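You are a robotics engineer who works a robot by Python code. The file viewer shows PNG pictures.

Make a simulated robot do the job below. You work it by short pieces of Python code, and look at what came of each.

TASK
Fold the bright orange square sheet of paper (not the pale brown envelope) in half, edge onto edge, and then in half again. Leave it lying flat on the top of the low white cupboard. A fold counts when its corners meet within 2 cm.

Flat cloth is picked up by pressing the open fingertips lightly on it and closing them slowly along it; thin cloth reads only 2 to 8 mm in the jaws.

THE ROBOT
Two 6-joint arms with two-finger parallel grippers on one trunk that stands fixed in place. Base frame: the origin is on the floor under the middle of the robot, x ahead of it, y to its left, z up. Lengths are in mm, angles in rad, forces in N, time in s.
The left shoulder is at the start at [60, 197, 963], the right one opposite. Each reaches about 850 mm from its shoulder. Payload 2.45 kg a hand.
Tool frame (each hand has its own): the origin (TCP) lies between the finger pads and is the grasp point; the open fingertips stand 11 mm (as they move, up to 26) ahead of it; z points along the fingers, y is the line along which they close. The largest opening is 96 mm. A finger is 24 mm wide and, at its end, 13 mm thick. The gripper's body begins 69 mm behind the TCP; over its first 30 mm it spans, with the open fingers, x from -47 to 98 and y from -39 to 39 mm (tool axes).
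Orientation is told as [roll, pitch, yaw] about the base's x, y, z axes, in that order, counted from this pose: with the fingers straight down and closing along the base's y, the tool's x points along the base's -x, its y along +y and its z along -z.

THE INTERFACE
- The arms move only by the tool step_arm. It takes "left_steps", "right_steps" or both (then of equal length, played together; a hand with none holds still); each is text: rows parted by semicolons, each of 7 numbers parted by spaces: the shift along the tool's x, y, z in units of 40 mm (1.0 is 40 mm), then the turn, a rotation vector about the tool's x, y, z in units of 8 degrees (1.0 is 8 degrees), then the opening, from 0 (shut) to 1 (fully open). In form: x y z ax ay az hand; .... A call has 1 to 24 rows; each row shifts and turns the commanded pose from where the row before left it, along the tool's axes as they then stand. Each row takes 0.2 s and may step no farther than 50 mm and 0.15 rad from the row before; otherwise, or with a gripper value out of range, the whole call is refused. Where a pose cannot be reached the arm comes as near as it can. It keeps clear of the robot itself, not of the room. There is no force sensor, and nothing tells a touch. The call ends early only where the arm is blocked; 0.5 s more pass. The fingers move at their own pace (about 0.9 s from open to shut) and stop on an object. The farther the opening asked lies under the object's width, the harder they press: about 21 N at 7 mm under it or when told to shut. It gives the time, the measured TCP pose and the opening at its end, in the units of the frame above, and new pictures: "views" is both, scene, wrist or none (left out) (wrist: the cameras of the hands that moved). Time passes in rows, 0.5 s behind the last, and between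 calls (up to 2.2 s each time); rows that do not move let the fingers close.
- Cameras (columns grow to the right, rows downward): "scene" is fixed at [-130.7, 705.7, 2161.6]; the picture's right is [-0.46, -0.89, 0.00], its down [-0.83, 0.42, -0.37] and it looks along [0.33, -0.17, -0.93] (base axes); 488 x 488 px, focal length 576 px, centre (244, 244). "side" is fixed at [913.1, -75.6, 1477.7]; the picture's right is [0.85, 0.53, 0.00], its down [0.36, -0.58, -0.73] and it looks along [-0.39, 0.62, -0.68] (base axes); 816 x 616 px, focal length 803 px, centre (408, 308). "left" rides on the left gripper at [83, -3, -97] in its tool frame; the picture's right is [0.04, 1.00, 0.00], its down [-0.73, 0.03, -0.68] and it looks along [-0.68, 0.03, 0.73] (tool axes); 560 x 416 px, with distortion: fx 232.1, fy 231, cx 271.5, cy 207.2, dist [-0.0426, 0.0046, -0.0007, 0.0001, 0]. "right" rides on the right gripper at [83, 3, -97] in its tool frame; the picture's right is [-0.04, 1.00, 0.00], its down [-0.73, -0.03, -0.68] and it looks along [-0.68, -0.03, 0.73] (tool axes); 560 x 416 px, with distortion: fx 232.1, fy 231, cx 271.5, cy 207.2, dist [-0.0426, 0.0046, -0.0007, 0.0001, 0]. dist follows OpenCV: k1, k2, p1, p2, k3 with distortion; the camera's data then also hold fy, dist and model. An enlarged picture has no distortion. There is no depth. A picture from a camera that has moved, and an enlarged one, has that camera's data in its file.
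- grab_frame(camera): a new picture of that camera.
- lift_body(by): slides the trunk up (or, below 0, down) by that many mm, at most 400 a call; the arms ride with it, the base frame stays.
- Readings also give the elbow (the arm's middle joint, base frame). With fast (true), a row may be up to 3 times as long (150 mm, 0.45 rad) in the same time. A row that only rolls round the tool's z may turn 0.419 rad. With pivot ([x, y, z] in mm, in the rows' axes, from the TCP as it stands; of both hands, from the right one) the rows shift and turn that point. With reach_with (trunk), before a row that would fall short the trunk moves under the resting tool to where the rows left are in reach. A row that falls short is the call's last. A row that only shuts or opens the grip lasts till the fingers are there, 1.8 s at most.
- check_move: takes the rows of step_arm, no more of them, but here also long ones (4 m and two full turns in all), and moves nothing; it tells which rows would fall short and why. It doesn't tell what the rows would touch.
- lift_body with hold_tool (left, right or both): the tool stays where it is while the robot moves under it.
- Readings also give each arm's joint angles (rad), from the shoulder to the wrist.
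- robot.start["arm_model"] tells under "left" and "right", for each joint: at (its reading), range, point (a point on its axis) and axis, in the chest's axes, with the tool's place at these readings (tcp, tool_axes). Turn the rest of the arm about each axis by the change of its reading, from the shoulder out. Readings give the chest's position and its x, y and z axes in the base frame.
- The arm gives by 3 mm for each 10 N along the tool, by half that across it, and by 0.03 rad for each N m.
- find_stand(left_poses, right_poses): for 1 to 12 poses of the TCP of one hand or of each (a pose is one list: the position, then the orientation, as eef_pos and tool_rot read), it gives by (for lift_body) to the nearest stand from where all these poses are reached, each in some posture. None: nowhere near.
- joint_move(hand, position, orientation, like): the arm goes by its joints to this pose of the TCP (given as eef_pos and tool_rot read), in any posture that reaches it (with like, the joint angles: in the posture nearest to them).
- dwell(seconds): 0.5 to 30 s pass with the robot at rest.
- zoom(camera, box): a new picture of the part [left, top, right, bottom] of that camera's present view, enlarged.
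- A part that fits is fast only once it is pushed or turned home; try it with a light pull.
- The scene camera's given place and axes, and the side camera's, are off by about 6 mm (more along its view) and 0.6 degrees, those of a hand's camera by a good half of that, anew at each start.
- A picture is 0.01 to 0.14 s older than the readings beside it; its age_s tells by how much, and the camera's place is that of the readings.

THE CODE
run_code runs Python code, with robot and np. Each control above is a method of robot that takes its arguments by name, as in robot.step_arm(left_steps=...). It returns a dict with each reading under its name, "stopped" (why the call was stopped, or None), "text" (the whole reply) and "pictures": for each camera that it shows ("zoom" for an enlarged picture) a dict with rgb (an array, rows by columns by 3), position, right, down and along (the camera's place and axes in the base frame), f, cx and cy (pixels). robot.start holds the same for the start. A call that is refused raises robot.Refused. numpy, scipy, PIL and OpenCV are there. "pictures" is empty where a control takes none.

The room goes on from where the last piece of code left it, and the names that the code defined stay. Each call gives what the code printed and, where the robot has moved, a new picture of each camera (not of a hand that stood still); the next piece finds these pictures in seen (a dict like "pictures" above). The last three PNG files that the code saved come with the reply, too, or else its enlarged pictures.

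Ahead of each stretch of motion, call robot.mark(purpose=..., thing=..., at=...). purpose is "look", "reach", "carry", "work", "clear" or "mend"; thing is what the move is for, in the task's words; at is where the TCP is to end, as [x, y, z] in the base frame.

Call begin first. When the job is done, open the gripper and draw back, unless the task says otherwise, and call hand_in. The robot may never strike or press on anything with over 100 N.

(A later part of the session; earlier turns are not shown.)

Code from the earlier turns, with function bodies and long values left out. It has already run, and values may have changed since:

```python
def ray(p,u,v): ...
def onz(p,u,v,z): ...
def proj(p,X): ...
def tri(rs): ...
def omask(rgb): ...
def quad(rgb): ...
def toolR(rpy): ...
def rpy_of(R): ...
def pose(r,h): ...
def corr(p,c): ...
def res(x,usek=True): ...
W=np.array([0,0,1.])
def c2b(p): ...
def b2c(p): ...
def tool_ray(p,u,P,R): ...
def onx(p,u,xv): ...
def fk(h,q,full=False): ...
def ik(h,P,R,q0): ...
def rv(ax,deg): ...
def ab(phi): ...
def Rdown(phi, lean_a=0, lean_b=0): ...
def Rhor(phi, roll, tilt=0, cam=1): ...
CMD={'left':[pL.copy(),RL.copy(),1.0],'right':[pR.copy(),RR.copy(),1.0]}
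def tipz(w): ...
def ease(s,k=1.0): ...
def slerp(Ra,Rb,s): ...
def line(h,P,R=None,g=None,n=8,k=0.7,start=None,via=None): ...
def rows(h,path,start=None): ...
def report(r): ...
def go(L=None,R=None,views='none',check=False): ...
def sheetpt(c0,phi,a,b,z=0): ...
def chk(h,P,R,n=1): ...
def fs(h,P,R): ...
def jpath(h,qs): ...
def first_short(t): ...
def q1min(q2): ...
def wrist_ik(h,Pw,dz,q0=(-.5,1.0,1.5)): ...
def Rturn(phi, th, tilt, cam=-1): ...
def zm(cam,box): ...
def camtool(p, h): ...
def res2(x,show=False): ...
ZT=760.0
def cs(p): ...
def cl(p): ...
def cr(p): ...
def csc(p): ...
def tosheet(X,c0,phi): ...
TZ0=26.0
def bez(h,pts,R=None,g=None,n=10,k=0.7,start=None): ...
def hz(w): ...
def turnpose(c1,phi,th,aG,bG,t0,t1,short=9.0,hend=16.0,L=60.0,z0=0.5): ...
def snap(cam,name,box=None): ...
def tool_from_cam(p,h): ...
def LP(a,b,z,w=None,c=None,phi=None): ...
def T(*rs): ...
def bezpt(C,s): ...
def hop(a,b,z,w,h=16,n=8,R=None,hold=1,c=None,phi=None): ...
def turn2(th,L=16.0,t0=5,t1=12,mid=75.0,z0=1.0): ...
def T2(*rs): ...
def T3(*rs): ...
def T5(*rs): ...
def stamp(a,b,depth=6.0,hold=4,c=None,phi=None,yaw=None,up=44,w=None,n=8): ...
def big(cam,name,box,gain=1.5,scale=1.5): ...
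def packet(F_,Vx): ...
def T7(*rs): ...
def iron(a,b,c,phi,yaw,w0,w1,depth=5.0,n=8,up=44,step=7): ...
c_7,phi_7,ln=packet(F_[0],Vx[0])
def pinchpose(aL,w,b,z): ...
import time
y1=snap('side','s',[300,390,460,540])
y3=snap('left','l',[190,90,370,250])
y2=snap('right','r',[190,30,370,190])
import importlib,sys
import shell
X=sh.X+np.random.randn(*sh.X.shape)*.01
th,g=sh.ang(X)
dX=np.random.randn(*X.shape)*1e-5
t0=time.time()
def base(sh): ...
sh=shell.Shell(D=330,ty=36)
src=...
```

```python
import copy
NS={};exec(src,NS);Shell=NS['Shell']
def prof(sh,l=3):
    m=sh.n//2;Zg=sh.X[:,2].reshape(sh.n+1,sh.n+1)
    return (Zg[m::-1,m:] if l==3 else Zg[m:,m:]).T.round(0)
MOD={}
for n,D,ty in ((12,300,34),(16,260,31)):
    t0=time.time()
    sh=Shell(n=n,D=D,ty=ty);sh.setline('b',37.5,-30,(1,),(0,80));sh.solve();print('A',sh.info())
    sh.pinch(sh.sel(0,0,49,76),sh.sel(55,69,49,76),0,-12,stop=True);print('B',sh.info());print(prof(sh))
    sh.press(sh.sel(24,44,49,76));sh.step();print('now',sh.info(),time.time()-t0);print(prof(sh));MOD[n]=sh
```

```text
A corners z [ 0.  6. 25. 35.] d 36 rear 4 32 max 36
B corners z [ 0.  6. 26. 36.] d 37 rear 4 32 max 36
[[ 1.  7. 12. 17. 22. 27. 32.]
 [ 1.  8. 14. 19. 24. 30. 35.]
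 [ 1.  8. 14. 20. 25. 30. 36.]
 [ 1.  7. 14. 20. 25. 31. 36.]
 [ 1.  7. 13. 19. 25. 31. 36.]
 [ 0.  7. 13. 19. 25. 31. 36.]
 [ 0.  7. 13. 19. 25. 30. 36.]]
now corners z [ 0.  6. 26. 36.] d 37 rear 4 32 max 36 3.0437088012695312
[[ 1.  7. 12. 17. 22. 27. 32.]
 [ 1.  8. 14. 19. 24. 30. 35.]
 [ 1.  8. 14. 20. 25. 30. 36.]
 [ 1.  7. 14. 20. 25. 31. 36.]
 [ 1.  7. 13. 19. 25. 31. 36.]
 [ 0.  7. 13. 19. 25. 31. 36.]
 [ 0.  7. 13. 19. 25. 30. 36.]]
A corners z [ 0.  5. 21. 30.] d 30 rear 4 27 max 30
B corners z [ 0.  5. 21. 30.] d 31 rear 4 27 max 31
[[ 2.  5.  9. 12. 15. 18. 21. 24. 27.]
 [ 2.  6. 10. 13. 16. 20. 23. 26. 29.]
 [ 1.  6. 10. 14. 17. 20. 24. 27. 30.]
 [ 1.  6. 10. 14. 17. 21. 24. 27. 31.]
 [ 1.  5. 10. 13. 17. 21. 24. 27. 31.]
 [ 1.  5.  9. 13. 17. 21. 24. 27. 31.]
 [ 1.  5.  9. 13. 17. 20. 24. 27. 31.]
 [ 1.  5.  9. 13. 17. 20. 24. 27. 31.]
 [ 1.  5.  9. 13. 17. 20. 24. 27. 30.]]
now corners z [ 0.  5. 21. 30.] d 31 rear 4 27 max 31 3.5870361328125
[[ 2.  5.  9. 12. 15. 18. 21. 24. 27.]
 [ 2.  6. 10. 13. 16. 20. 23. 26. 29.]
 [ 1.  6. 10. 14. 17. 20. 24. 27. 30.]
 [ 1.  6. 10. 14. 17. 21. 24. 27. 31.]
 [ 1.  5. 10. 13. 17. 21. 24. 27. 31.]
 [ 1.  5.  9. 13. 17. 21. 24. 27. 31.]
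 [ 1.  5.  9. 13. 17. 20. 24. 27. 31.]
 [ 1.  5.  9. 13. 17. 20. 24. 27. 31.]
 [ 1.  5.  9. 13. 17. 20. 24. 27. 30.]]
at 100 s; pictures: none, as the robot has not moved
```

```python
src=src.replace("""            P.append((A,2,np.minimum(XA[:,2],3),0))
""","""            P.append((A,2,np.minimum(XA[:,2],3),0))
            cc=(s.a,s.b)[ax];lo,hi=sorted((cc[A][np.argmin(abs(cc[A]-cc[B].mean()))],cc[B][np.argmin(abs(cc[B]-cc[A].mean()))]))
            if f<0.3:
                oc=(s.b,s.a)[ax];mid=np.where((abs(cc-(lo+hi)/2)<s.h*.51)&(oc>=oc[B].min())&(oc<=oc[B].max()))[0]
                s.solve(40,P+[(mid,2,0.55*np.sqrt(abs(e*f)*(hi-lo)),-1)])
""")
NS={};exec(src,NS);Shell=NS['Shell']
for n,D,ty in ((12,300,34),(16,330,34),(16,400,28)):
    t0=time.time()
    sh=Shell(n=n,D=D,ty=ty);sh.setline('b',37.5,-30,(1,),(0,80));sh.solve();print('A',sh.info())
    sh.pinch(sh.sel(0,0,49,76),sh.sel(55,69,49,76),0,-12,stop=True);print('held max',sh.held[:,2].max(),'B',sh.info());print(prof(sh))
    sh.press(sh.sel(24,44,49,76));sh.step();print('now',sh.info(),time.time()-t0);MOD[n,D]=sh
```

```text
A corners z [ 0.  6. 25. 35.] d 36 rear 4 32 max 36
held max 19.581126778719714 B corners z [ 0.  6. 26. 36.] d 37 rear 4 32 max 36
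[[ 1.  7. 12. 17. 22. 27. 32.]
 [ 1.  8. 14. 19. 24. 30. 35.]
 [ 1.  8. 14. 20. 25. 30. 36.]
 [ 1.  7. 14. 20. 25. 31. 36.]
 [ 1.  7. 13. 19. 25. 31. 36.]
 [ 0.  7. 13. 19. 25. 31. 36.]
 [ 0.  7. 13. 19. 25. 30. 36.]]
now corners z [ 0.  6. 26. 36.] d 37 rear 4 32 max 36 3.15777587890625
A corners z [ 0.  7. 29. 39.] d 40 rear 4 36 max 39
held max 17.28723861734311 B corners z [ 0.  7. 29. 39.] d 40 rear 4 36 max 39
[[ 1.  6. 11. 15. 19. 23. 27. 32. 36.]
 [ 1.  7. 11. 16. 20. 25. 29. 33. 38.]
 [ 1.  6. 12. 16. 21. 26. 30. 34. 39.]
 [ 1.  6. 11. 16. 21. 26. 30. 35. 39.]
 [ 1.  6. 11. 16. 21. 26. 30. 35. 39.]
 [ 1.  6. 11. 16. 21. 26. 30. 35. 39.]
 [ 0.  6. 11. 16. 21. 25. 30. 35. 39.]
 [ 0.  5. 11. 16. 20. 25. 30. 35. 39.]
 [ 0.  5. 10. 15. 20. 25. 30. 34. 39.]]
now corners z [ 0.  7. 29. 39.] d 40 rear 4 36 max 39 4.094679117202759
A corners z [ 0.  6. 23. 31.] d 32 rear 4 28 max 31
held max 16.946499203099947 B corners z [ 0.  6. 23. 32.] d 32 rear 4 29 max 32
[[ 1.  5.  9. 12. 16. 19. 22. 26. 29.]
 [ 1.  6. 10. 13. 17. 20. 24. 27. 30.]
 [ 1.  5. 10. 14. 17. 21. 24. 28. 31.]
 [ 1.  5. 10. 14. 17. 21. 25. 28. 32.]
 [ 1.  5.  9. 13. 17. 21. 25. 28. 32.]
 [ 1.  5.  9. 13. 17. 21. 25. 28. 32.]
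 [ 1.  5.  9. 13. 17. 21. 25. 28. 32.]
 [ 0.  5.  9. 13. 17. 21. 25. 28. 32.]
 [ 0.  5.  9. 13. 17. 21. 24. 28. 32.]]
now corners z [ 0.  6. 23. 32.] d 32 rear 4 29 max 32 4.244994163513184
at 100 s; pictures: none, as the robot has not moved
```

```python
def chord(sh):
    m=sh.n//2;N1=sh.n+1;return np.linalg.norm(sh.X[sh.n*N1+m]-sh.X[m*N1+m])
t0=time.time()
for n,D,ty,t,op in ((12,330,12,1.5,12),(12,330,18,1.5,30),(12,330,18,.6,34),(12,330,24,.6,34),(16,330,12,1.5,20),(16,330,12,.6,34),(16,330,18,.6,34),(16,330,24,.6,34)):
    sh=Shell(n=n,D=D,ty=ty,t=t);cm=sh.c1|sh.c2
    sh.ty=np.where(cm,np.radians(op),np.radians(ty));sh.reset()
    sh.setline('b',37.5,-min(30,2*ty),(1,),(0,80));sh.solve();s1=sh.info()
    sh.pinch(sh.sel(0,0,49,76),sh.sel(55,69,49,76),0,-12,stop=True);s2=sh.info()+' chord %.0f'%chord(sh)
    sh.press(sh.sel(24,44,49,76));sh.step();print(n,D,ty,t,op,'\n  A',s1,'\n  B',s2,'\n  now',sh.info(),round(time.time()-t0));MOD[n,ty,t]=sh
```

```text
12 330 12 1.5 12 
  A corners z [ 0.  6.  8. 13.] d 13 rear 2 9 max 13 
  B corners z [-0.  2.  3. 10.] d 10 rear 3 11 max 14 chord 72 
  now corners z [-0.  2.  4.  8.] d 8 rear 3 8 max 12 4
12 330 18 1.5 30 
  A corners z [ 0.  7. 21. 31.] d 31 rear 4 26 max 31 
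  B corners z [-0.  5. 16. 27.] d 28 rear 5 25 max 27 chord 73 
  now corners z [-0.  5. 14. 26.] d 26 rear 4 24 max 26 9
12 330 18 0.6 34 
  A corners z [ 0.  7. 27. 37.] d 38 rear 4 33 max 37 
  B corners z [-0.  4. 21. 30.] d 31 rear 3 28 max 30 chord 73 
  now corners z [-0.  4. 19. 29.] d 29 rear 3 26 max 29 14
12 330 24 0.6 34 
  A corners z [ 0.  7. 27. 37.] d 38 rear 4 33 max 37 
  B corners z [-0.  7. 24. 34.] d 35 rear 4 31 max 34 chord 75 
  now corners z [-0.  7. 24. 34.] d 35 rear 4 31 max 34 17
16 330 12 1.5 20 
  A corners z [-0.  6. 11. 19.] d 20 rear 2 15 max 19 
  B corners z [-0.  2.  4. 11.] d 11 rear 2 11 max 14 chord 72 
  now corners z [ 0.  3.  5. 12.] d 12 rear 3 12 max 12 25
16 330 12 0.6 34 
  A corners z [ 0.  7. 29. 39.] d 40 rear 4 35 max 39 
  B corners z [-0.  1. 17. 24.] d 25 rear 2 22 max 25 chord 72 
  now corners z [ 0.  4. 17. 27.] d 27 rear 3 24 max 27 35
16 330 18 0.6 34 
  A corners z [ 0.  7. 29. 39.] d 40 rear 4 36 max 39 
  B corners z [-0.  6. 21. 32.] d 33 rear 4 29 max 32 chord 74 
  now corners z [-0.  6. 20. 31.] d 32 rear 4 28 max 31 47
16 330 24 0.6 34 
  A corners z [ 0.  7. 29. 39.] d 40 rear 4 36 max 39 
  B corners z [ 0.  8. 29. 39.] d 40 rear 4 35 max 39 chord 75 
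  now corners z [ 0.  8. 29. 39.] d 40 rear 4 35 max 39 52
at 100 s; pictures: none, as the robot has not moved
```

```python
src2=src+'''
class Shell2(Shell):
    tt=np.radians(30);fr=0.17
    def yieldup(s):
        th,_=s.ang(s.X);d=th-s.th0
        if not hasattr(s,'dam'): s.dam=(s.c1|s.c2).copy()
        s.dam=s.dam|(abs(d)>s.tt)
        lim=np.where(s.dam,np.maximum(s.y0,s.fr*abs(th)),s.tt)
        lim=np.where(s.c1|s.c2,s.ty,lim)
        ex=np.sign(d)*np.maximum(abs(d)-lim,0);s.th0+=ex;return abs(ex).max()
'''
NS={};exec(src2,NS);Shell2=NS['Shell2']
t0=time.time()
for n,tt,y0 in ((12,25,10),(12,32,12),(12,32,18),(16,22,10),(16,28,12)):
    sh=Shell2(n=n,D=330,ty=34,t=0.8);sh.tt=np.radians(tt);sh.y0=np.radians(y0)
    sh.setline('b',37.5,-tt+3,(1,),(0,80));sh.solve();s1=sh.info()
    sh.pinch(sh.sel(0,0,49,76),sh.sel(55,69,49,76),0,-12,stop=True);s2=sh.info()+' chord %.0f'%chord(sh)
    sh.press(sh.sel(24,44,49,76));sh.step();print(n,tt,y0,'\n  A',s1,'\n  B',s2,'\n  now',sh.info(),round(time.time()-t0));MOD[n,tt,y0]=sh
```

```text
12 25 10 
  A corners z [ 0.  6. 27. 37.] d 38 rear 4 34 max 38 
  B corners z [-0.  4. 23. 32.] d 33 rear 5 31 max 32 chord 70 
  now corners z [ 0.  4. 18. 27.] d 28 rear 4 25 max 27 3
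12 32 12 
  A corners z [ 0.  7. 27. 37.] d 38 rear 4 33 max 37 
  B corners z [-0.  6. 16. 25.] d 26 rear 5 23 max 25 chord 74 
  now corners z [-0.  7. 21. 32.] d 33 rear 4 28 max 32 5
12 32 18 
  A corners z [ 0.  7. 27. 37.] d 38 rear 4 33 max 37 
  B corners z [-0.  7. 25. 36.] d 37 rear 4 33 max 36 chord 74 
  now corners z [-0.  7. 26. 37.] d 38 rear 4 33 max 37 8
16 22 10 
  A corners z [ 0.  7. 29. 39.] d 40 rear 4 35 max 39 
  B corners z [-0.  4. 17. 28.] d 29 rear 4 25 max 28 chord 73 
  now corners z [-0.  4.  9. 20.] d 20 rear 4 17 max 20 13
16 28 12 
  A corners z [ 0.  7. 29. 39.] d 40 rear 4 35 max 39 
  B corners z [-0.  6. 13. 25.] d 25 rear 5 22 max 25 chord 74 
  now corners z [ 0.  7. 12. 23.] d 24 rear 5 20 max 24 18
at 100 s; pictures: none, as the robot has not moved
```

```python
def mk(kind):
    if kind==0: sh=Shell(n=12,D=330,ty=34,t=.8)
    if kind==1:
        sh=Shell(n=16,D=330,ty=22,t=.8);sh.ty=np.where(sh.c1|sh.c2,np.radians(34),np.radians(22));sh.reset()
    if kind==2: sh=Shell2(n=12,D=330,ty=34,t=.8);sh.tt=np.radians(30);sh.y0=np.radians(14)
    if kind==3: sh=Shell2(n=16,D=330,ty=34,t=.8);sh.tt=np.radians(26);sh.y0=np.radians(12)
    v=20
    sh.setline('b',37.5,-v,(1,2,3),(35,80));sh.setline('b',25,-10,(1,3),(35,80));sh.setline('b',37.5,-10,(1,),(0,35))
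    sh.setline('a',37.5-1,v,(0,1,2,3),(40,80));sh.setline('a',50,-v,(2,3),(45,80));sh.setline('a',50,-10,(0,1),(45,80))
    sh.solve();return sh
t0=time.time();RES={}
for kind in range(4):
    s0=mk(kind);print('model',kind,s0.info())
    for nm,A,B in (('mid',(24,51,0,4),(24,51,46,57)),('side',(0,26,0,0),(0,26,46,57)),('mid long',(24,51,0,4),(24,51,62,76))):
        for e in (16,26):
            sh=copy.deepcopy(s0);sh.pinch(sh.sel(*A),sh.sel(*B),1,-e,n=10);print('  ',nm,e,sh.info(),round(time.time()-t0));RES[kind,nm,e]=sh
```

```text
model 0 corners z [ 0.  7. 30. 38.] d 40 rear 4 34 max 38
   mid 16 corners z [ 1.  5. 24. 33.] d 33 rear 2 31 max 38 3
   mid 26 corners z [2. 3. 4. 5.] d 3 rear -0 8 max 21 5
   side 16 corners z [-0.  7. 25. 34.] d 35 rear 2 30 max 34 7
   side 26 corners z [3. 4. 5. 7.] d 3 rear 0 10 max 13 10
   mid long 16 corners z [ 1.  5. 21. 29.] d 29 rear 2 26 max 33 12
   mid long 26 corners z [2. 3. 5. 6.] d 4 rear -0 7 max 20 14
model 1 corners z [-0.  7. 30. 39.] d 40 rear 4 35 max 39
   mid 16 corners z [2. 4. 5. 6.] d 4 rear 0 8 max 19 18
   mid 26 corners z [1. 2. 3. 5.] d 5 rear -0 7 max 23 23
   side 16 corners z [3. 5. 6. 9.] d 6 rear 0 9 max 13 27
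   side 26 corners z [1. 2. 4. 5.] d 5 rear -0 7 max 18 32
   mid long 16 corners z [ 0.  6. 23. 34.] d 34 rear 3 29 max 36 36
   mid long 26 corners z [1. 2. 4. 7.] d 6 rear -0 8 max 19 40
model 2 corners z [ 0.  7. 30. 38.] d 40 rear 4 34 max 38
   mid 16 corners z [2. 2. 4. 6.] d 4 rear -0 8 max 23 42
   mid 26 corners z [1. 3. 5. 6.] d 5 rear -0 5 max 24 44
   side 16 corners z [2. 3. 5. 6.] d 5 rear -0 7 max 20 47
   side 26 corners z [0. 1. 2. 4.] d 5 rear -0 12 max 16 49
   mid long 16 corners z [2. 3. 4. 5.] d 4 rear -0 7 max 22 51
   mid long 26 corners z [1. 2. 4. 5.] d 4 rear -0 7 max 26 53
model 3 corners z [-0.  7. 30. 39.] d 40 rear 4 35 max 39
   mid 16 corners z [1. 3. 4. 5.] d 4 rear -0 8 max 21 57
   mid 26 corners z [1. 2. 3. 5.] d 5 rear -0 7 max 23 60
   side 16 corners z [2. 3. 5. 6.] d 5 rear -0 8 max 17 65
   side 26 corners z [0. 2. 3. 5.] d 5 rear -0 8 max 20 70
   mid long 16 corners z [1. 2. 4. 5.] d 5 rear -0 7 max 20 73
   mid long 26 corners z [1. 3. 4. 6.] d 5 rear -0 7 max 24 77
at 100 s; pictures: none, as the robot has not moved
```

```python
c_9=tuple(b2c(sheetpt(c_7,phi_7,-3.4,5.0,0))[:2]);phi_9=phi_7-6.3;print(c_9,phi_9)
w0=37;Rq=Rdown(phi_9);p0,Rl,g=CMD['left']
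def pp(w,z,a=36.0,b=26.5): return sheetpt(c_9,phi_9,a,b,z)+W*hz(w)
Ptop=pp(w0,44,34)
Lp=[]
for i in range(1,13):
    s=ease(i/12,0.15);Lp.append([bezpt([p0,p0+W*10,Ptop+W*14,Ptop],s),slerp(Rl,Rq,s),w0/96])
for a_,z in ((34,34),(34,24),(35,15),(35.7,8),(36,3),(36,-0.5),(36,-1.8)): Lp.append([pp(w0,z,a_),Rq,w0/96])
t=robot.check_move(left_steps=rows('left',Lp))['text'];print(t,len(Lp))
if 'every row' in t:
    robot.mark(purpose='mend',thing='second fold of the orange sheet, which springs open',at=[float(v) for v in Lp[-1][0]])
    r35=go(Lp)
    y1=snap('side','s',[300,390,460,540]);y3=snap('left','l',[190,90,370,250]);y2=snap('right','r',[190,30,370,190])
```

```text
(np.float64(-135.12011746282116), np.float64(46.98150284250578)) 29.702512743685464
every row is in reach 19
left tcp [-116.74   87.4    27.9 ] err [ 0.24 -0.44  3.27] rot err [-0.04  0.18  0.25] w 37.7 tip [-116.81   87.38    2.83] q [ 0.2   0.92  0.    1.07 -0.39  1.11 -0.29]
right tcp [-59.85  -4.11  40.4 ] err [0.23 0.83 0.71] rot err [ 0.19 -0.   -0.17] w 9.1 tip [-74.56  16.51  35.09] q [-0.31  1.34  0.    1.24  1.66  0.85  2.17]
t 103.8 stopped None chest [0.5, -1.0, 962.9]
at 104 s; pictures: scene, left, side, s.png, l.png, r.png
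```

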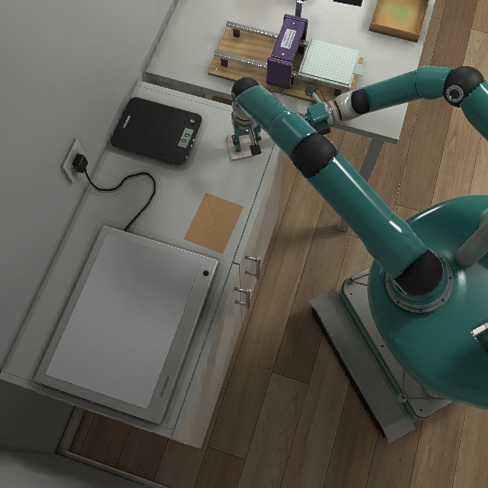

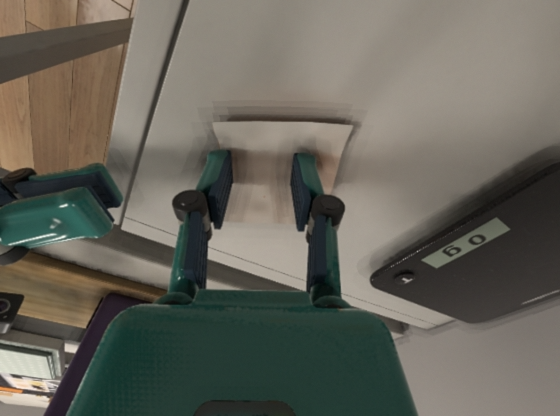

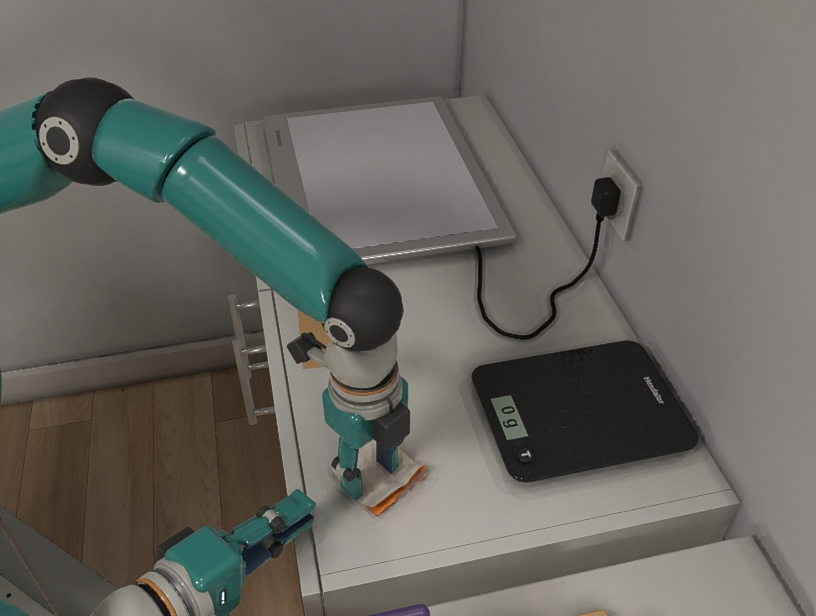

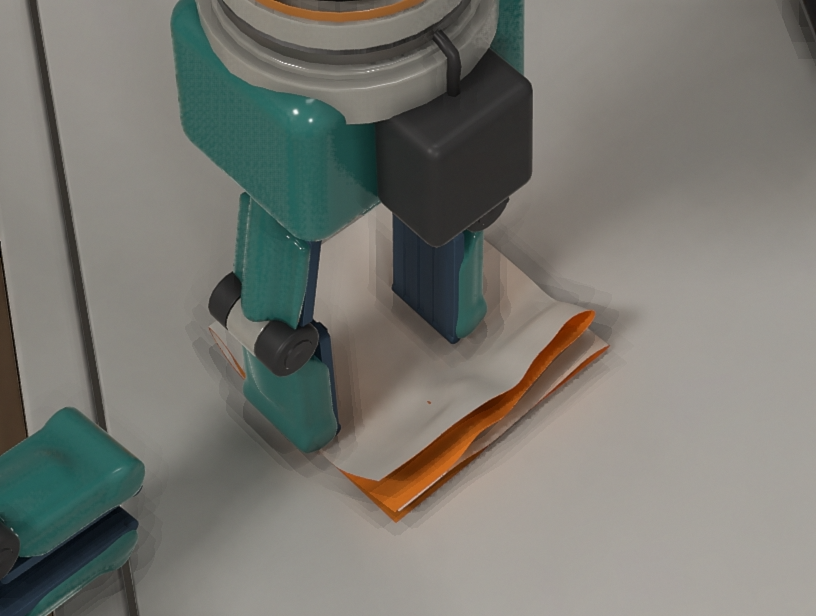

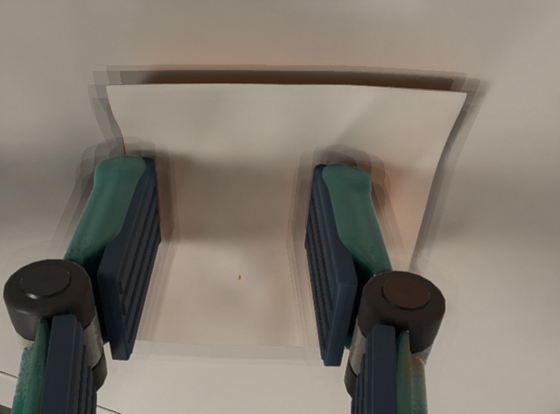

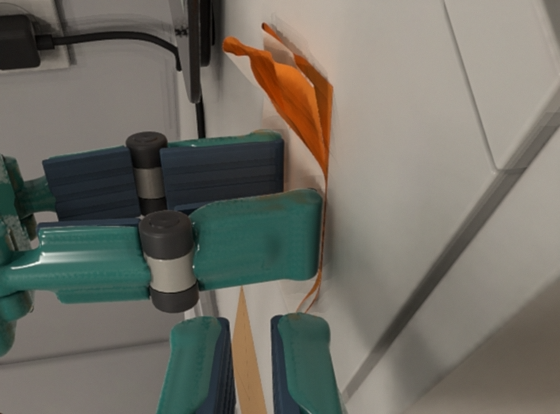

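```python
Lp=[[pp(w,-1.6),Rq,w/96] for w in (33,29,25)];Lp+=[Lp[-1]]
r36=go(Lp)
y1=snap('side','s',[300,390,460,540]);y3=snap('left','l',[190,90,370,250]);y2=snap('right','r',[190,30,370,190])
```

```text
left tcp [-116.74   86.97   28.4 ] err [ 0.24 -0.86  2.85] rot err [ 0.26 -0.11  0.31] w 25.1 tip [-116.69   87.09    2.55] q [ 0.2   0.91  0.    1.09 -0.39  1.1  -0.28]
right tcp [-59.7   -3.97  40.3 ] err [0.37 0.97 0.61] rot err [ 0.19 -0.   -0.17] w 9.1 tip [-74.42  16.65  34.99] q [-0.31  1.34  0.    1.24  1.66  0.85  2.17]
t 105.9 stopped None chest [0.8, -0.9, 962.7]
at 106 s; pictures: scene, left, side, s.png, l.png, r.png
```

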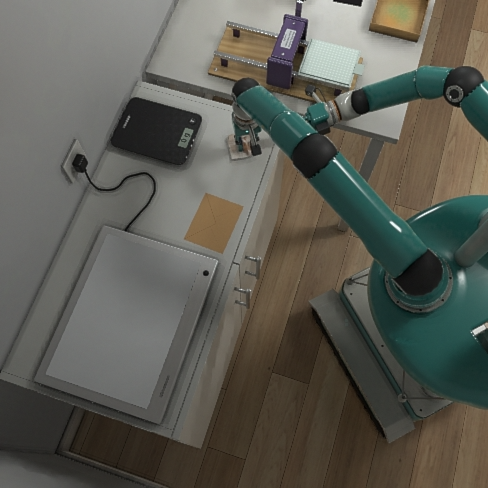

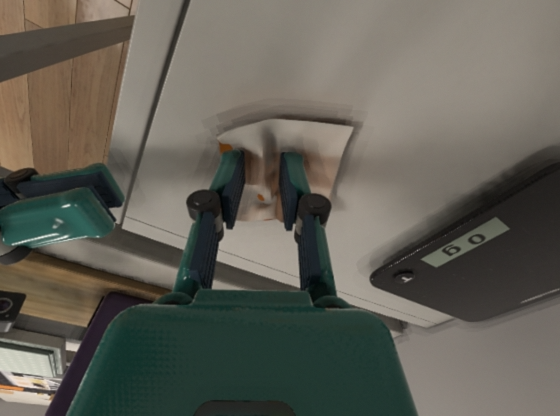

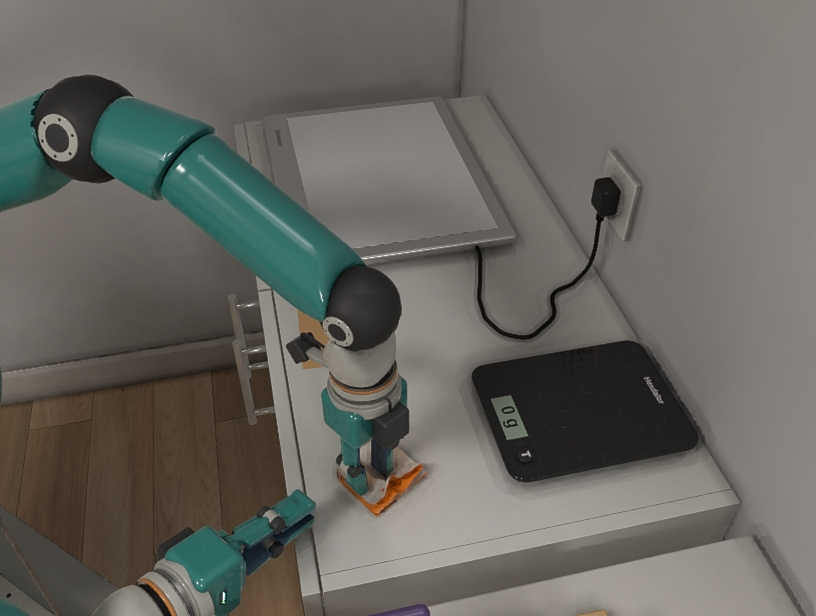

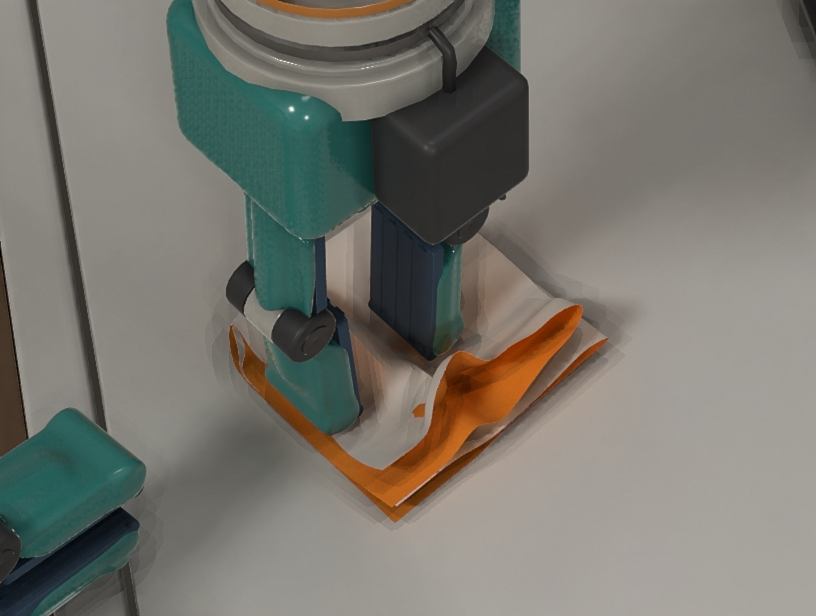

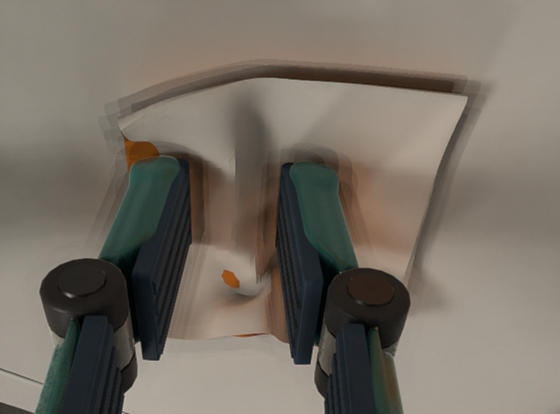

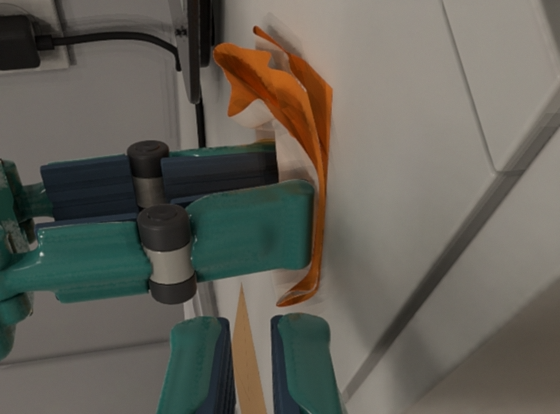

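```python
Lp=[[pp(w,-1.0),Rq,w/96] for w in (29,33,37,41,45)];Lp+=[Lp[-1]]
robot.mark(purpose='mend',thing='wrinkle in the top layer of the orange sheet',at=[float(v) for v in Lp[-1][0]])
r37=go(Lp)
y1=snap('side','s',[300,390,460,540]);y3=snap('left','l',[190,90,370,250]);y2=snap('right','r',[190,30,370,190])
```

```text
left tcp [-115.4    86.62   26.3 ] err [ 1.59 -1.22  1.7 ] rot err [0.1  0.06 0.36] w 45.1 tip [-115.42   86.66    2.02] q [ 0.2   0.92  0.    1.08 -0.39  1.1  -0.29]
right tcp [-59.7   -3.83  40.4 ] err [0.37 1.11 0.71] rot err [ 0.19 -0.   -0.17] w 9.1 tip [-74.42  16.79  35.09] q [-0.31  1.34  0.    1.24  1.66  0.85  2.17]
t 107.5 stopped None chest [0.9, -0.8, 962.8]
at 107 s; pictures: scene, left, side, s.png, l.png, r.png
```

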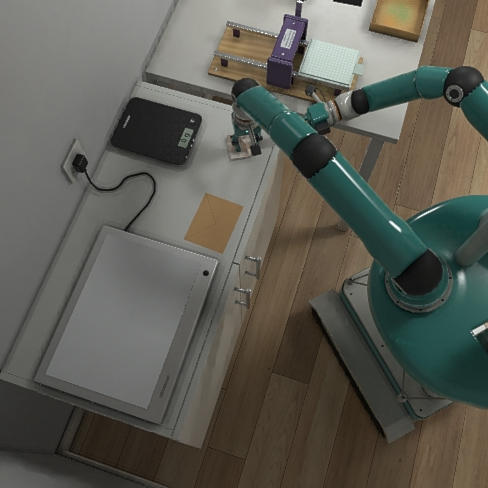

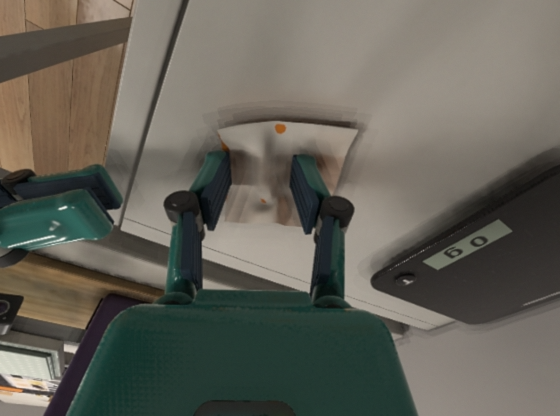

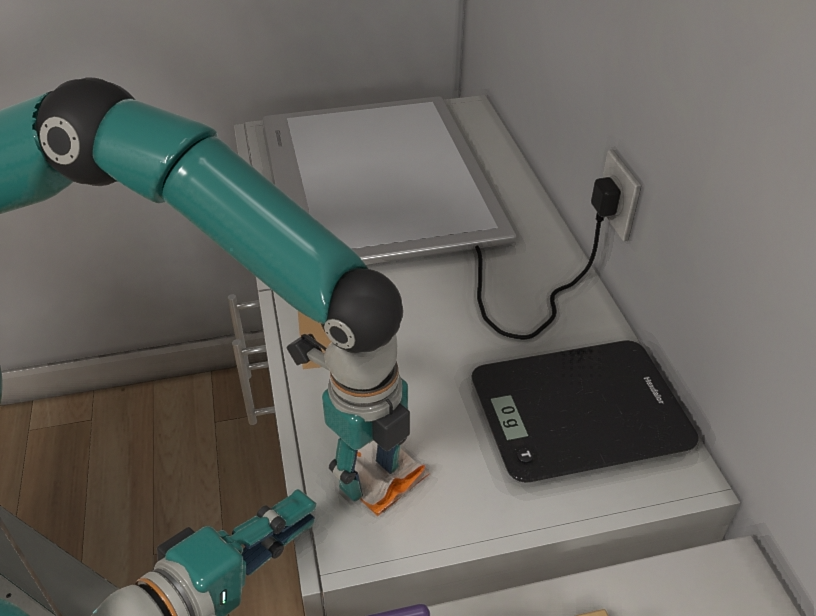

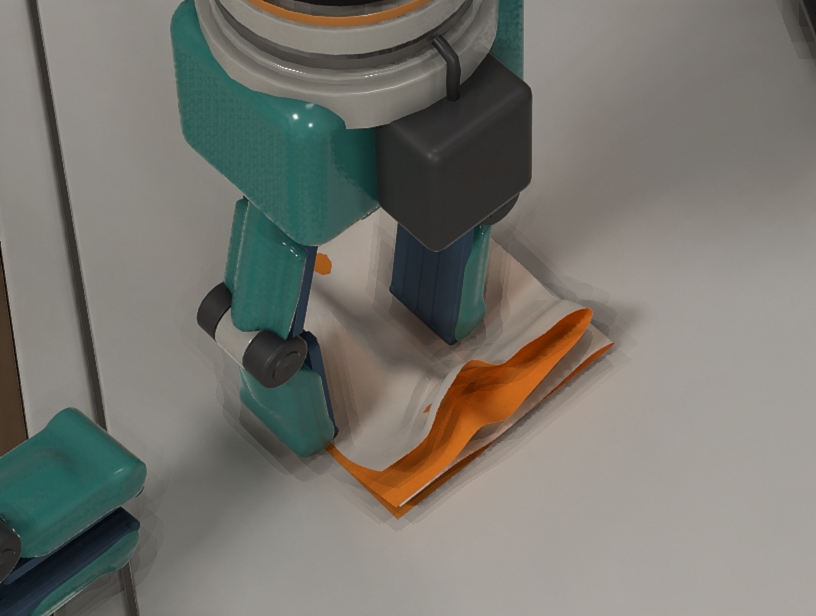

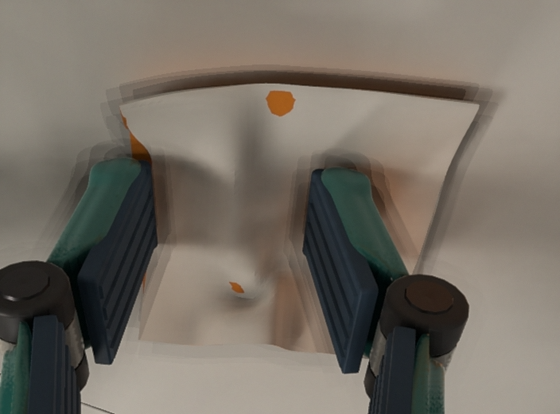

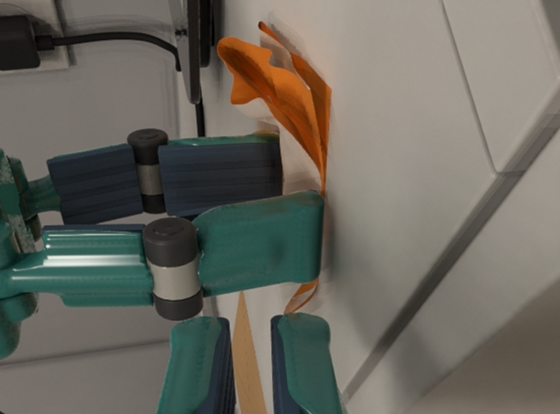

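```python
Lp=[[pp(45,z),Rq,45/96] for z in (1.5,6,16,30,43,51,54)]
robot.mark(purpose='clear',thing='folded orange sheet',at=[float(v) for v in Lp[-1][0]])
r38=go(Lp)
y1=snap('side','s',[300,390,460,540]);y3=snap('left','l',[190,70,370,230]);y2=snap('right','r',[190,30,370,190])
```

```text
left tcp [-116.03   88.1    78.2 ] err [ 0.95  0.27 -1.4 ] rot err [-0.06  0.1   0.25] w 44.9 tip [-116.07   88.08   53.89] q [ 0.17  0.86  0.    1.02 -0.37  1.22 -0.3 ]
right tcp [-60.2   -3.47  39.2 ] err [-0.12  1.46 -0.49] rot err [ 0.13 -0.12 -0.11] w 9.1 tip [-74.92  17.13  33.83] q [-0.31  1.34  0.    1.24  1.66  0.85  2.17]
t 109.1 stopped None chest [-0.3, 0.2, 961.7]
at 109 s; pictures: scene, left, side, s.png, l.png, r.png
```

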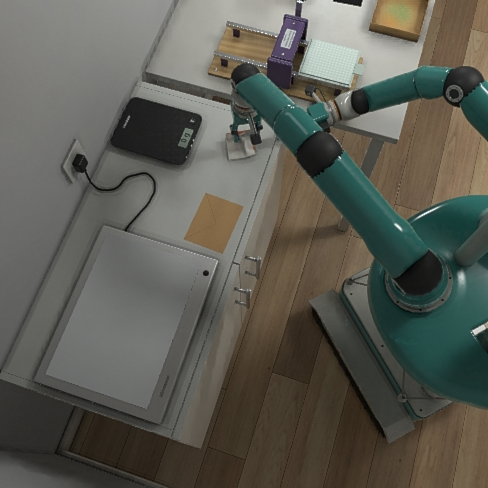

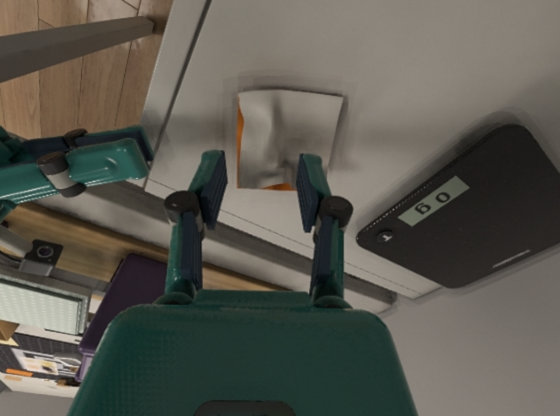

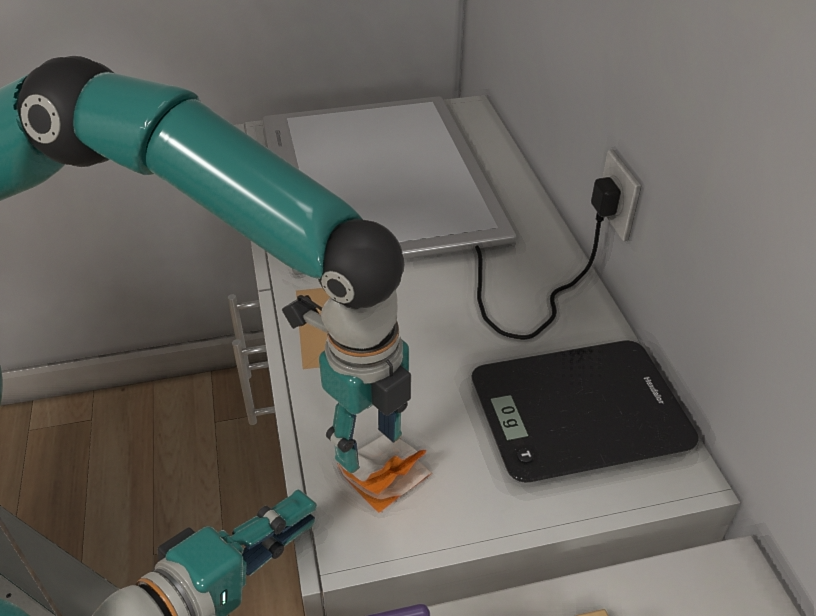

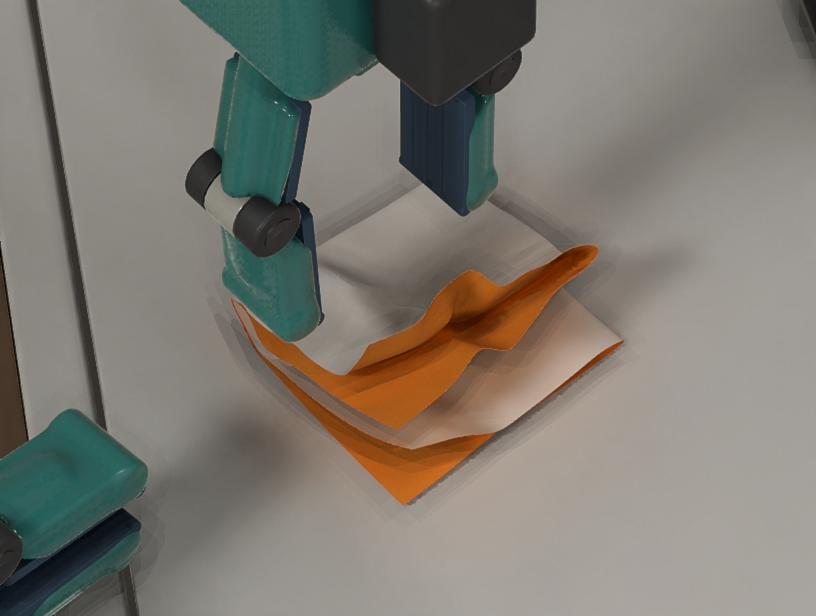

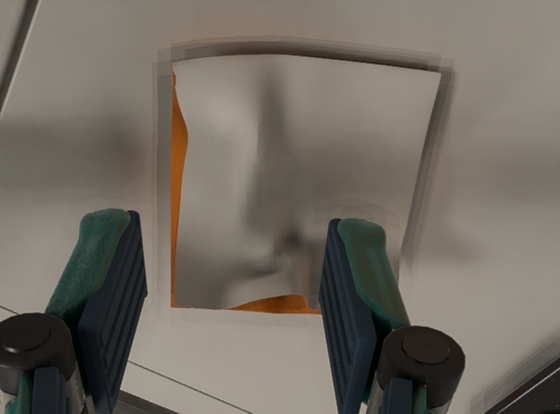

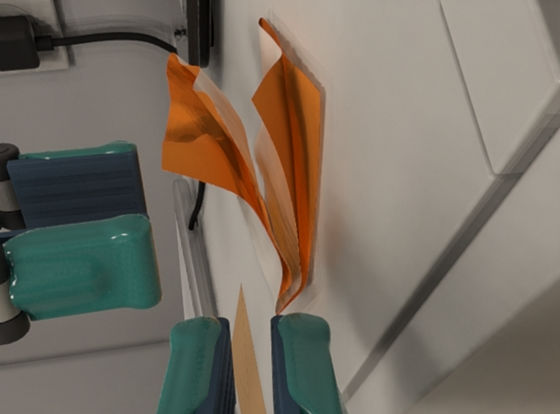

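```python
def T9(*rs):
    X,e_=tri(rs);return tosheet(X,c_9,phi_9),np.round(e_,1)
print('P1',T9(ray(cs(y1),406,505),ray(cr(y2),322,92)))
print('P2',T9(ray(cs(y1),413,449),ray(cr(y2),251,99)))
print('P3',T9(ray(cs(y1),398,430),ray(cl(y3),171,307)))
print('P4',T9(ray(cs(y1),345,375),ray(cr(y2),162,169)))
print('P4 ridge',T9(ray(cs(y1),470,270),ray(cl(y3),303,295)))
print('low rear',T9(ray(cs(y1),624,341),ray(cr(y2),261,18)))
print('top rear',T9(ray(cs(y1),597,247),ray(cr(y2),172,54)))
print('crease front',T9(ray(cs(y1),232,299),ray(cl(y3),172,62),ray(cr(y2),277,314)))
for z in (2,5,8): print('vertex',tosheet(onz(cl(y3),441,72,ZT+z),c_9,phi_9),proj(cs(y1),onz(cl(y3),441,72,ZT+z)))
ya=big('side','s',[325,425,435,520]);yc=big('right','r',[235,30,315,165],scale=2);yb=big('left','l',[225,80,355,200],scale=2)
```

```text
P1 (array([73.35,  5.81,  0.38]), array([0.8, 0.8]))
P2 (array([72.1 ,  9.77, 19.35]), array([0.8, 0.8]))
P3 (array([71.97,  5.72, 30.31]), array([0.3, 0.3]))
P4 (array([59.95, -0.14, 46.7 ]), array([0.3, 0.3]))
P4 ridge (array([55.54, 45.03, 42.83]), array([0.2, 0.2]))
low rear (array([75.35, 79.64,  1.19]), array([0.7, 0.7]))
top rear (array([67.03, 77.64, 34.15]), array([0.2, 0.2]))
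crease front (array([ 3.52,  7.38, 13.06]), array([0.9, 0.6, 1.2]))
vertex [ 6.38 81.43  2.  ] [[450.24 178.77]]
vertex [ 5.51 80.51  5.  ] [[445.4  171.77]]
vertex [ 4.63 79.59  8.  ] [[440.53 164.74]]
at 109 s; pictures: s.png, r.png, l.png
```

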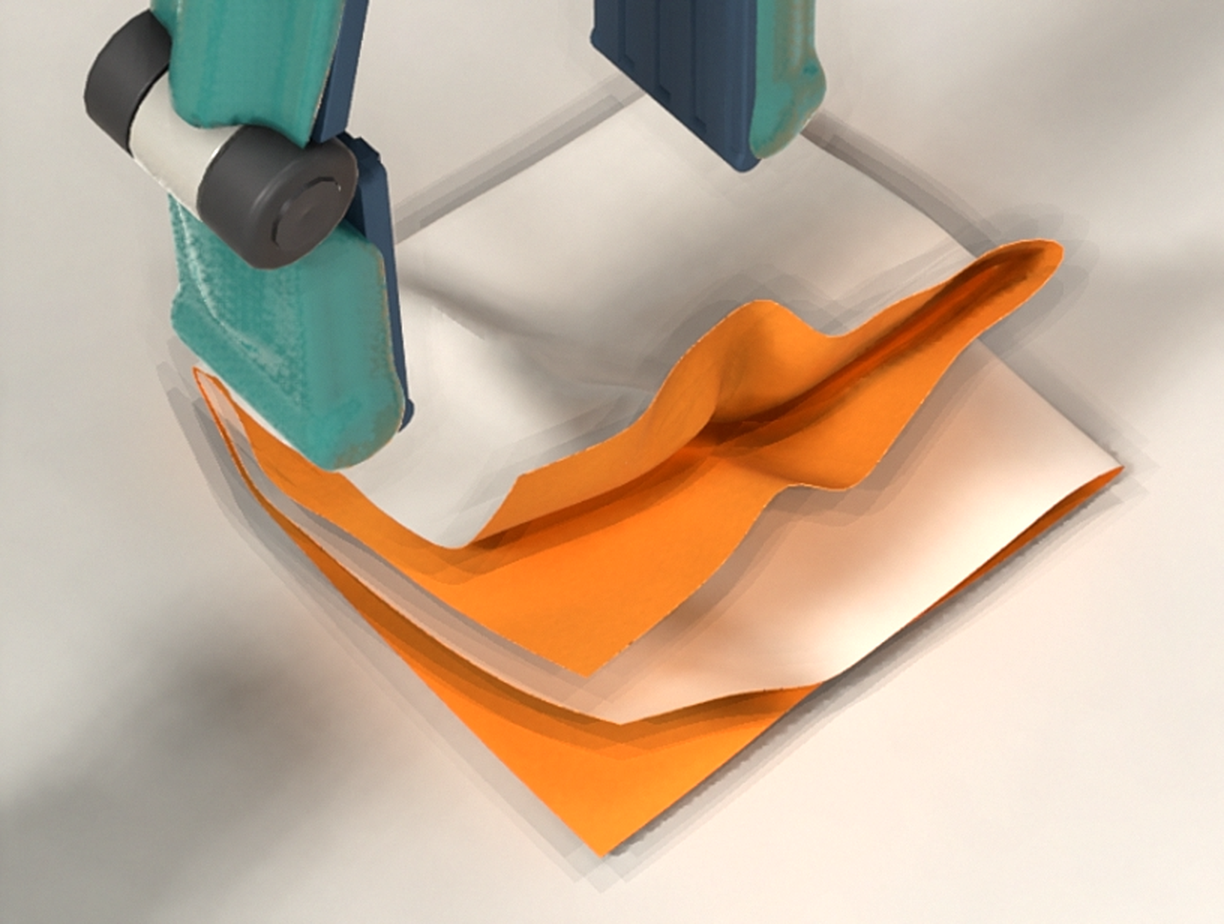

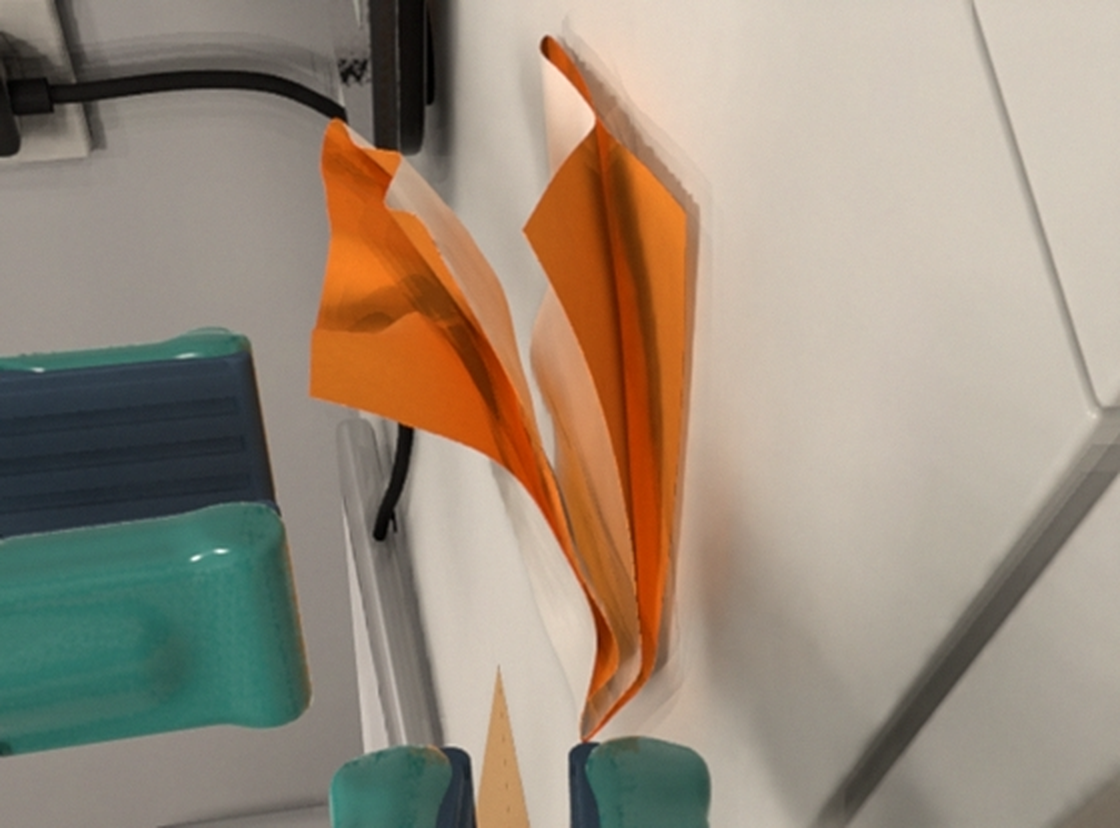

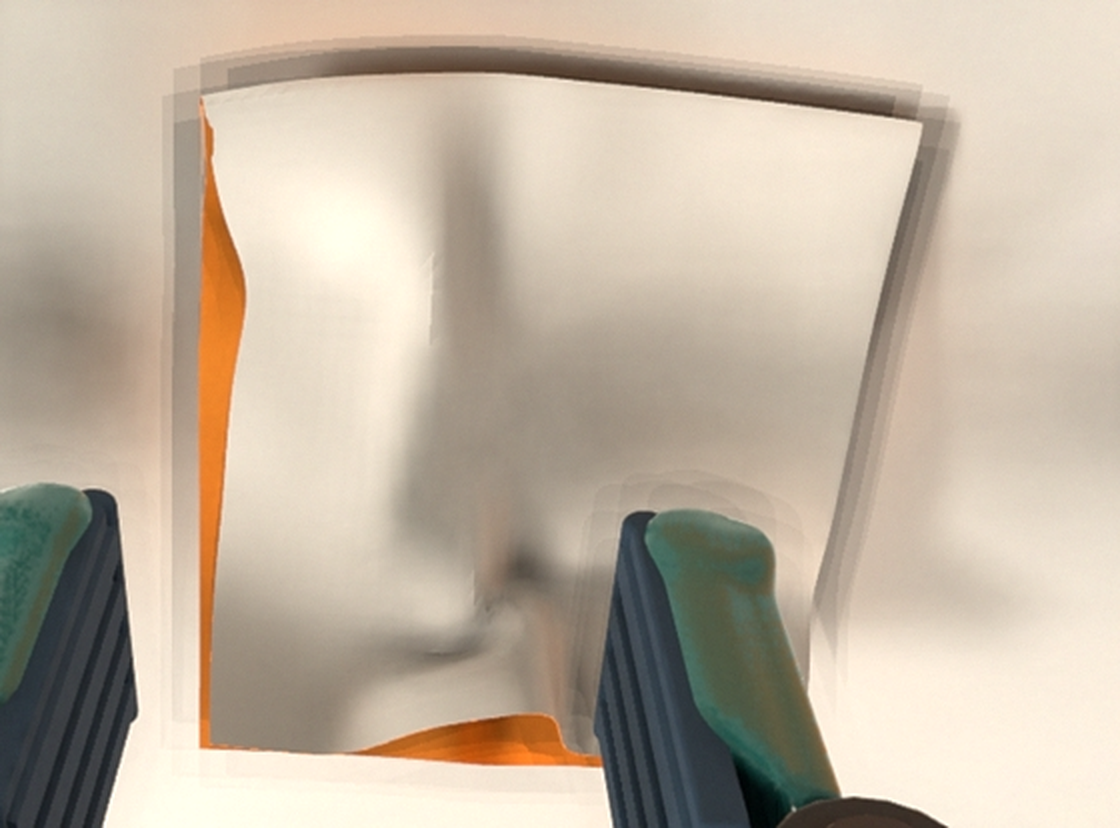

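```python
c_10=tuple(b2c(sheetpt(c_9,phi_9,-1,7,0))[:2]);phi_10=phi_9-1.3
w0=45;Rq=Rdown(phi_10-90);p0,Rl,g=CMD['left']
def ph(a,z,b=43.0,c=None,phi=None): return sheetpt(c or c_10,phi_10 if phi is None else phi,a,b,z)+W*hz(w0)
Ptop=ph(25,56)
Lp=[]
for i in range(1,13):
    s=ease(i/12,0.15);Lp.append([bezpt([p0,p0+W*8,Ptop+W*10,Ptop],s),slerp(Rl,Rq,s),g])
for a_,z in ((25.5,48),(28,41),(32,32),(35,23),(37,14),(37.5,7),(37.5,2),(37.5,-1),(37.5,-2)): Lp.append([ph(a_,z),Rq,g])
Rpush=Rturn(28,180,12)
def rt(u,v,z): return c2b((u,v,z))-Rpush[:,2]*TZ0
Rp=bez('right',[rt(-62,-22,42),rt(-120,-55,42),rt(-138,-42,36)],Rpush,n=12,k=0.6)
for l in Rp: l[2]=0.0
q=np.array(r38['right_joint angles'])
for P,R,g_ in Rp[::2]+[[rt(-150,-11,32),Rpush,0],[rt(-152,-8,-28),Rpush,0]]:
    q,er=ik('right',P,R,q);print(b2c(P+R[:,2]*TZ0),'cam',b2c(P+R@[98,0,-97]),'wr',b2c(fk('right',q,True)[2][5]),round(q[0]-q1min(q[1]),3),round(er,1))
t=robot.check_move(left_steps=rows('left',Lp),right_steps=rows('right',Rp+[Rp[-1]]*(len(Lp)-len(Rp))))['text'];print(t,len(Lp))
if 'every row' in t:
    robot.mark(purpose='mend',thing='raised top layer of the orange sheet',at=[float(v) for v in Lp[-1][0]])
    r39=go(Lp,Rp)
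    y1=snap('side','s',[300,390,460,540]);y3=snap('left','l',[180,100,380,270]);y2=snap('right','r',[200,40,380,200])
```

```text
[-73.97  10.41  35.28] cam [ 75.82 -30.11  60.86] wr [  67.3  -186.28   86.89] 0.212 0.0
[-75.68  -6.03  37.91] cam [ 73.53 -48.66  63.49] wr [  62.8  -204.69   89.52] 0.237 0.0
[-86.92 -24.66  39.91] cam [ 60.55 -72.95  65.48] wr [  43.89 -228.45   91.51] 0.243 0.0
[-105.77  -38.95   40.19] cam [ 39.58 -93.29  65.76] wr [  16.51 -247.97   91.78] 0.221 0.0
[-123.88  -44.69   38.8 ] cam [  19.29 -104.54   64.37] wr [  -9.65 -258.23   90.39] 0.179 0.0
[-135.33  -43.48   36.78] cam [   7.68 -103.7    62.35] wr [ -21.66 -257.31   88.36] 0.15 0.0
[-150.  -11.   32.] cam [ -6.99 -71.22  57.57] wr [ -36.33 -224.83   83.59] 0.075 0.0
[-152.   -8.  -28.] cam [ -8.99 -68.22  -2.43] wr [ -38.33 -221.83   23.59] 0.057 0.0
every row is in reach 21
left tcp [-126.8   107.15   26.3 ] err [ 0.13 -1.07  2.7 ] rot err [-0.01  0.26  0.16] w 45.2 tip [-126.9   107.15    2.03] q [ 0.23  0.96  0.    0.97 -0.38  1.16 -1.94]
right tcp [-126.12  -62.13   42.2 ] err [-0.06  2.33  0.79] rot err [ 0.03  0.15 -0.2 ] w 0.0 tip [-137.73  -40.13   36.96] q [-0.42  1.19  0.    1.76  2.24  0.91  1.62]
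t 113.4 stopped None chest [0.6, -0.8, 961.8]
at 113 s; pictures: scene, right, left, side, s.png, l.png, r.png
```

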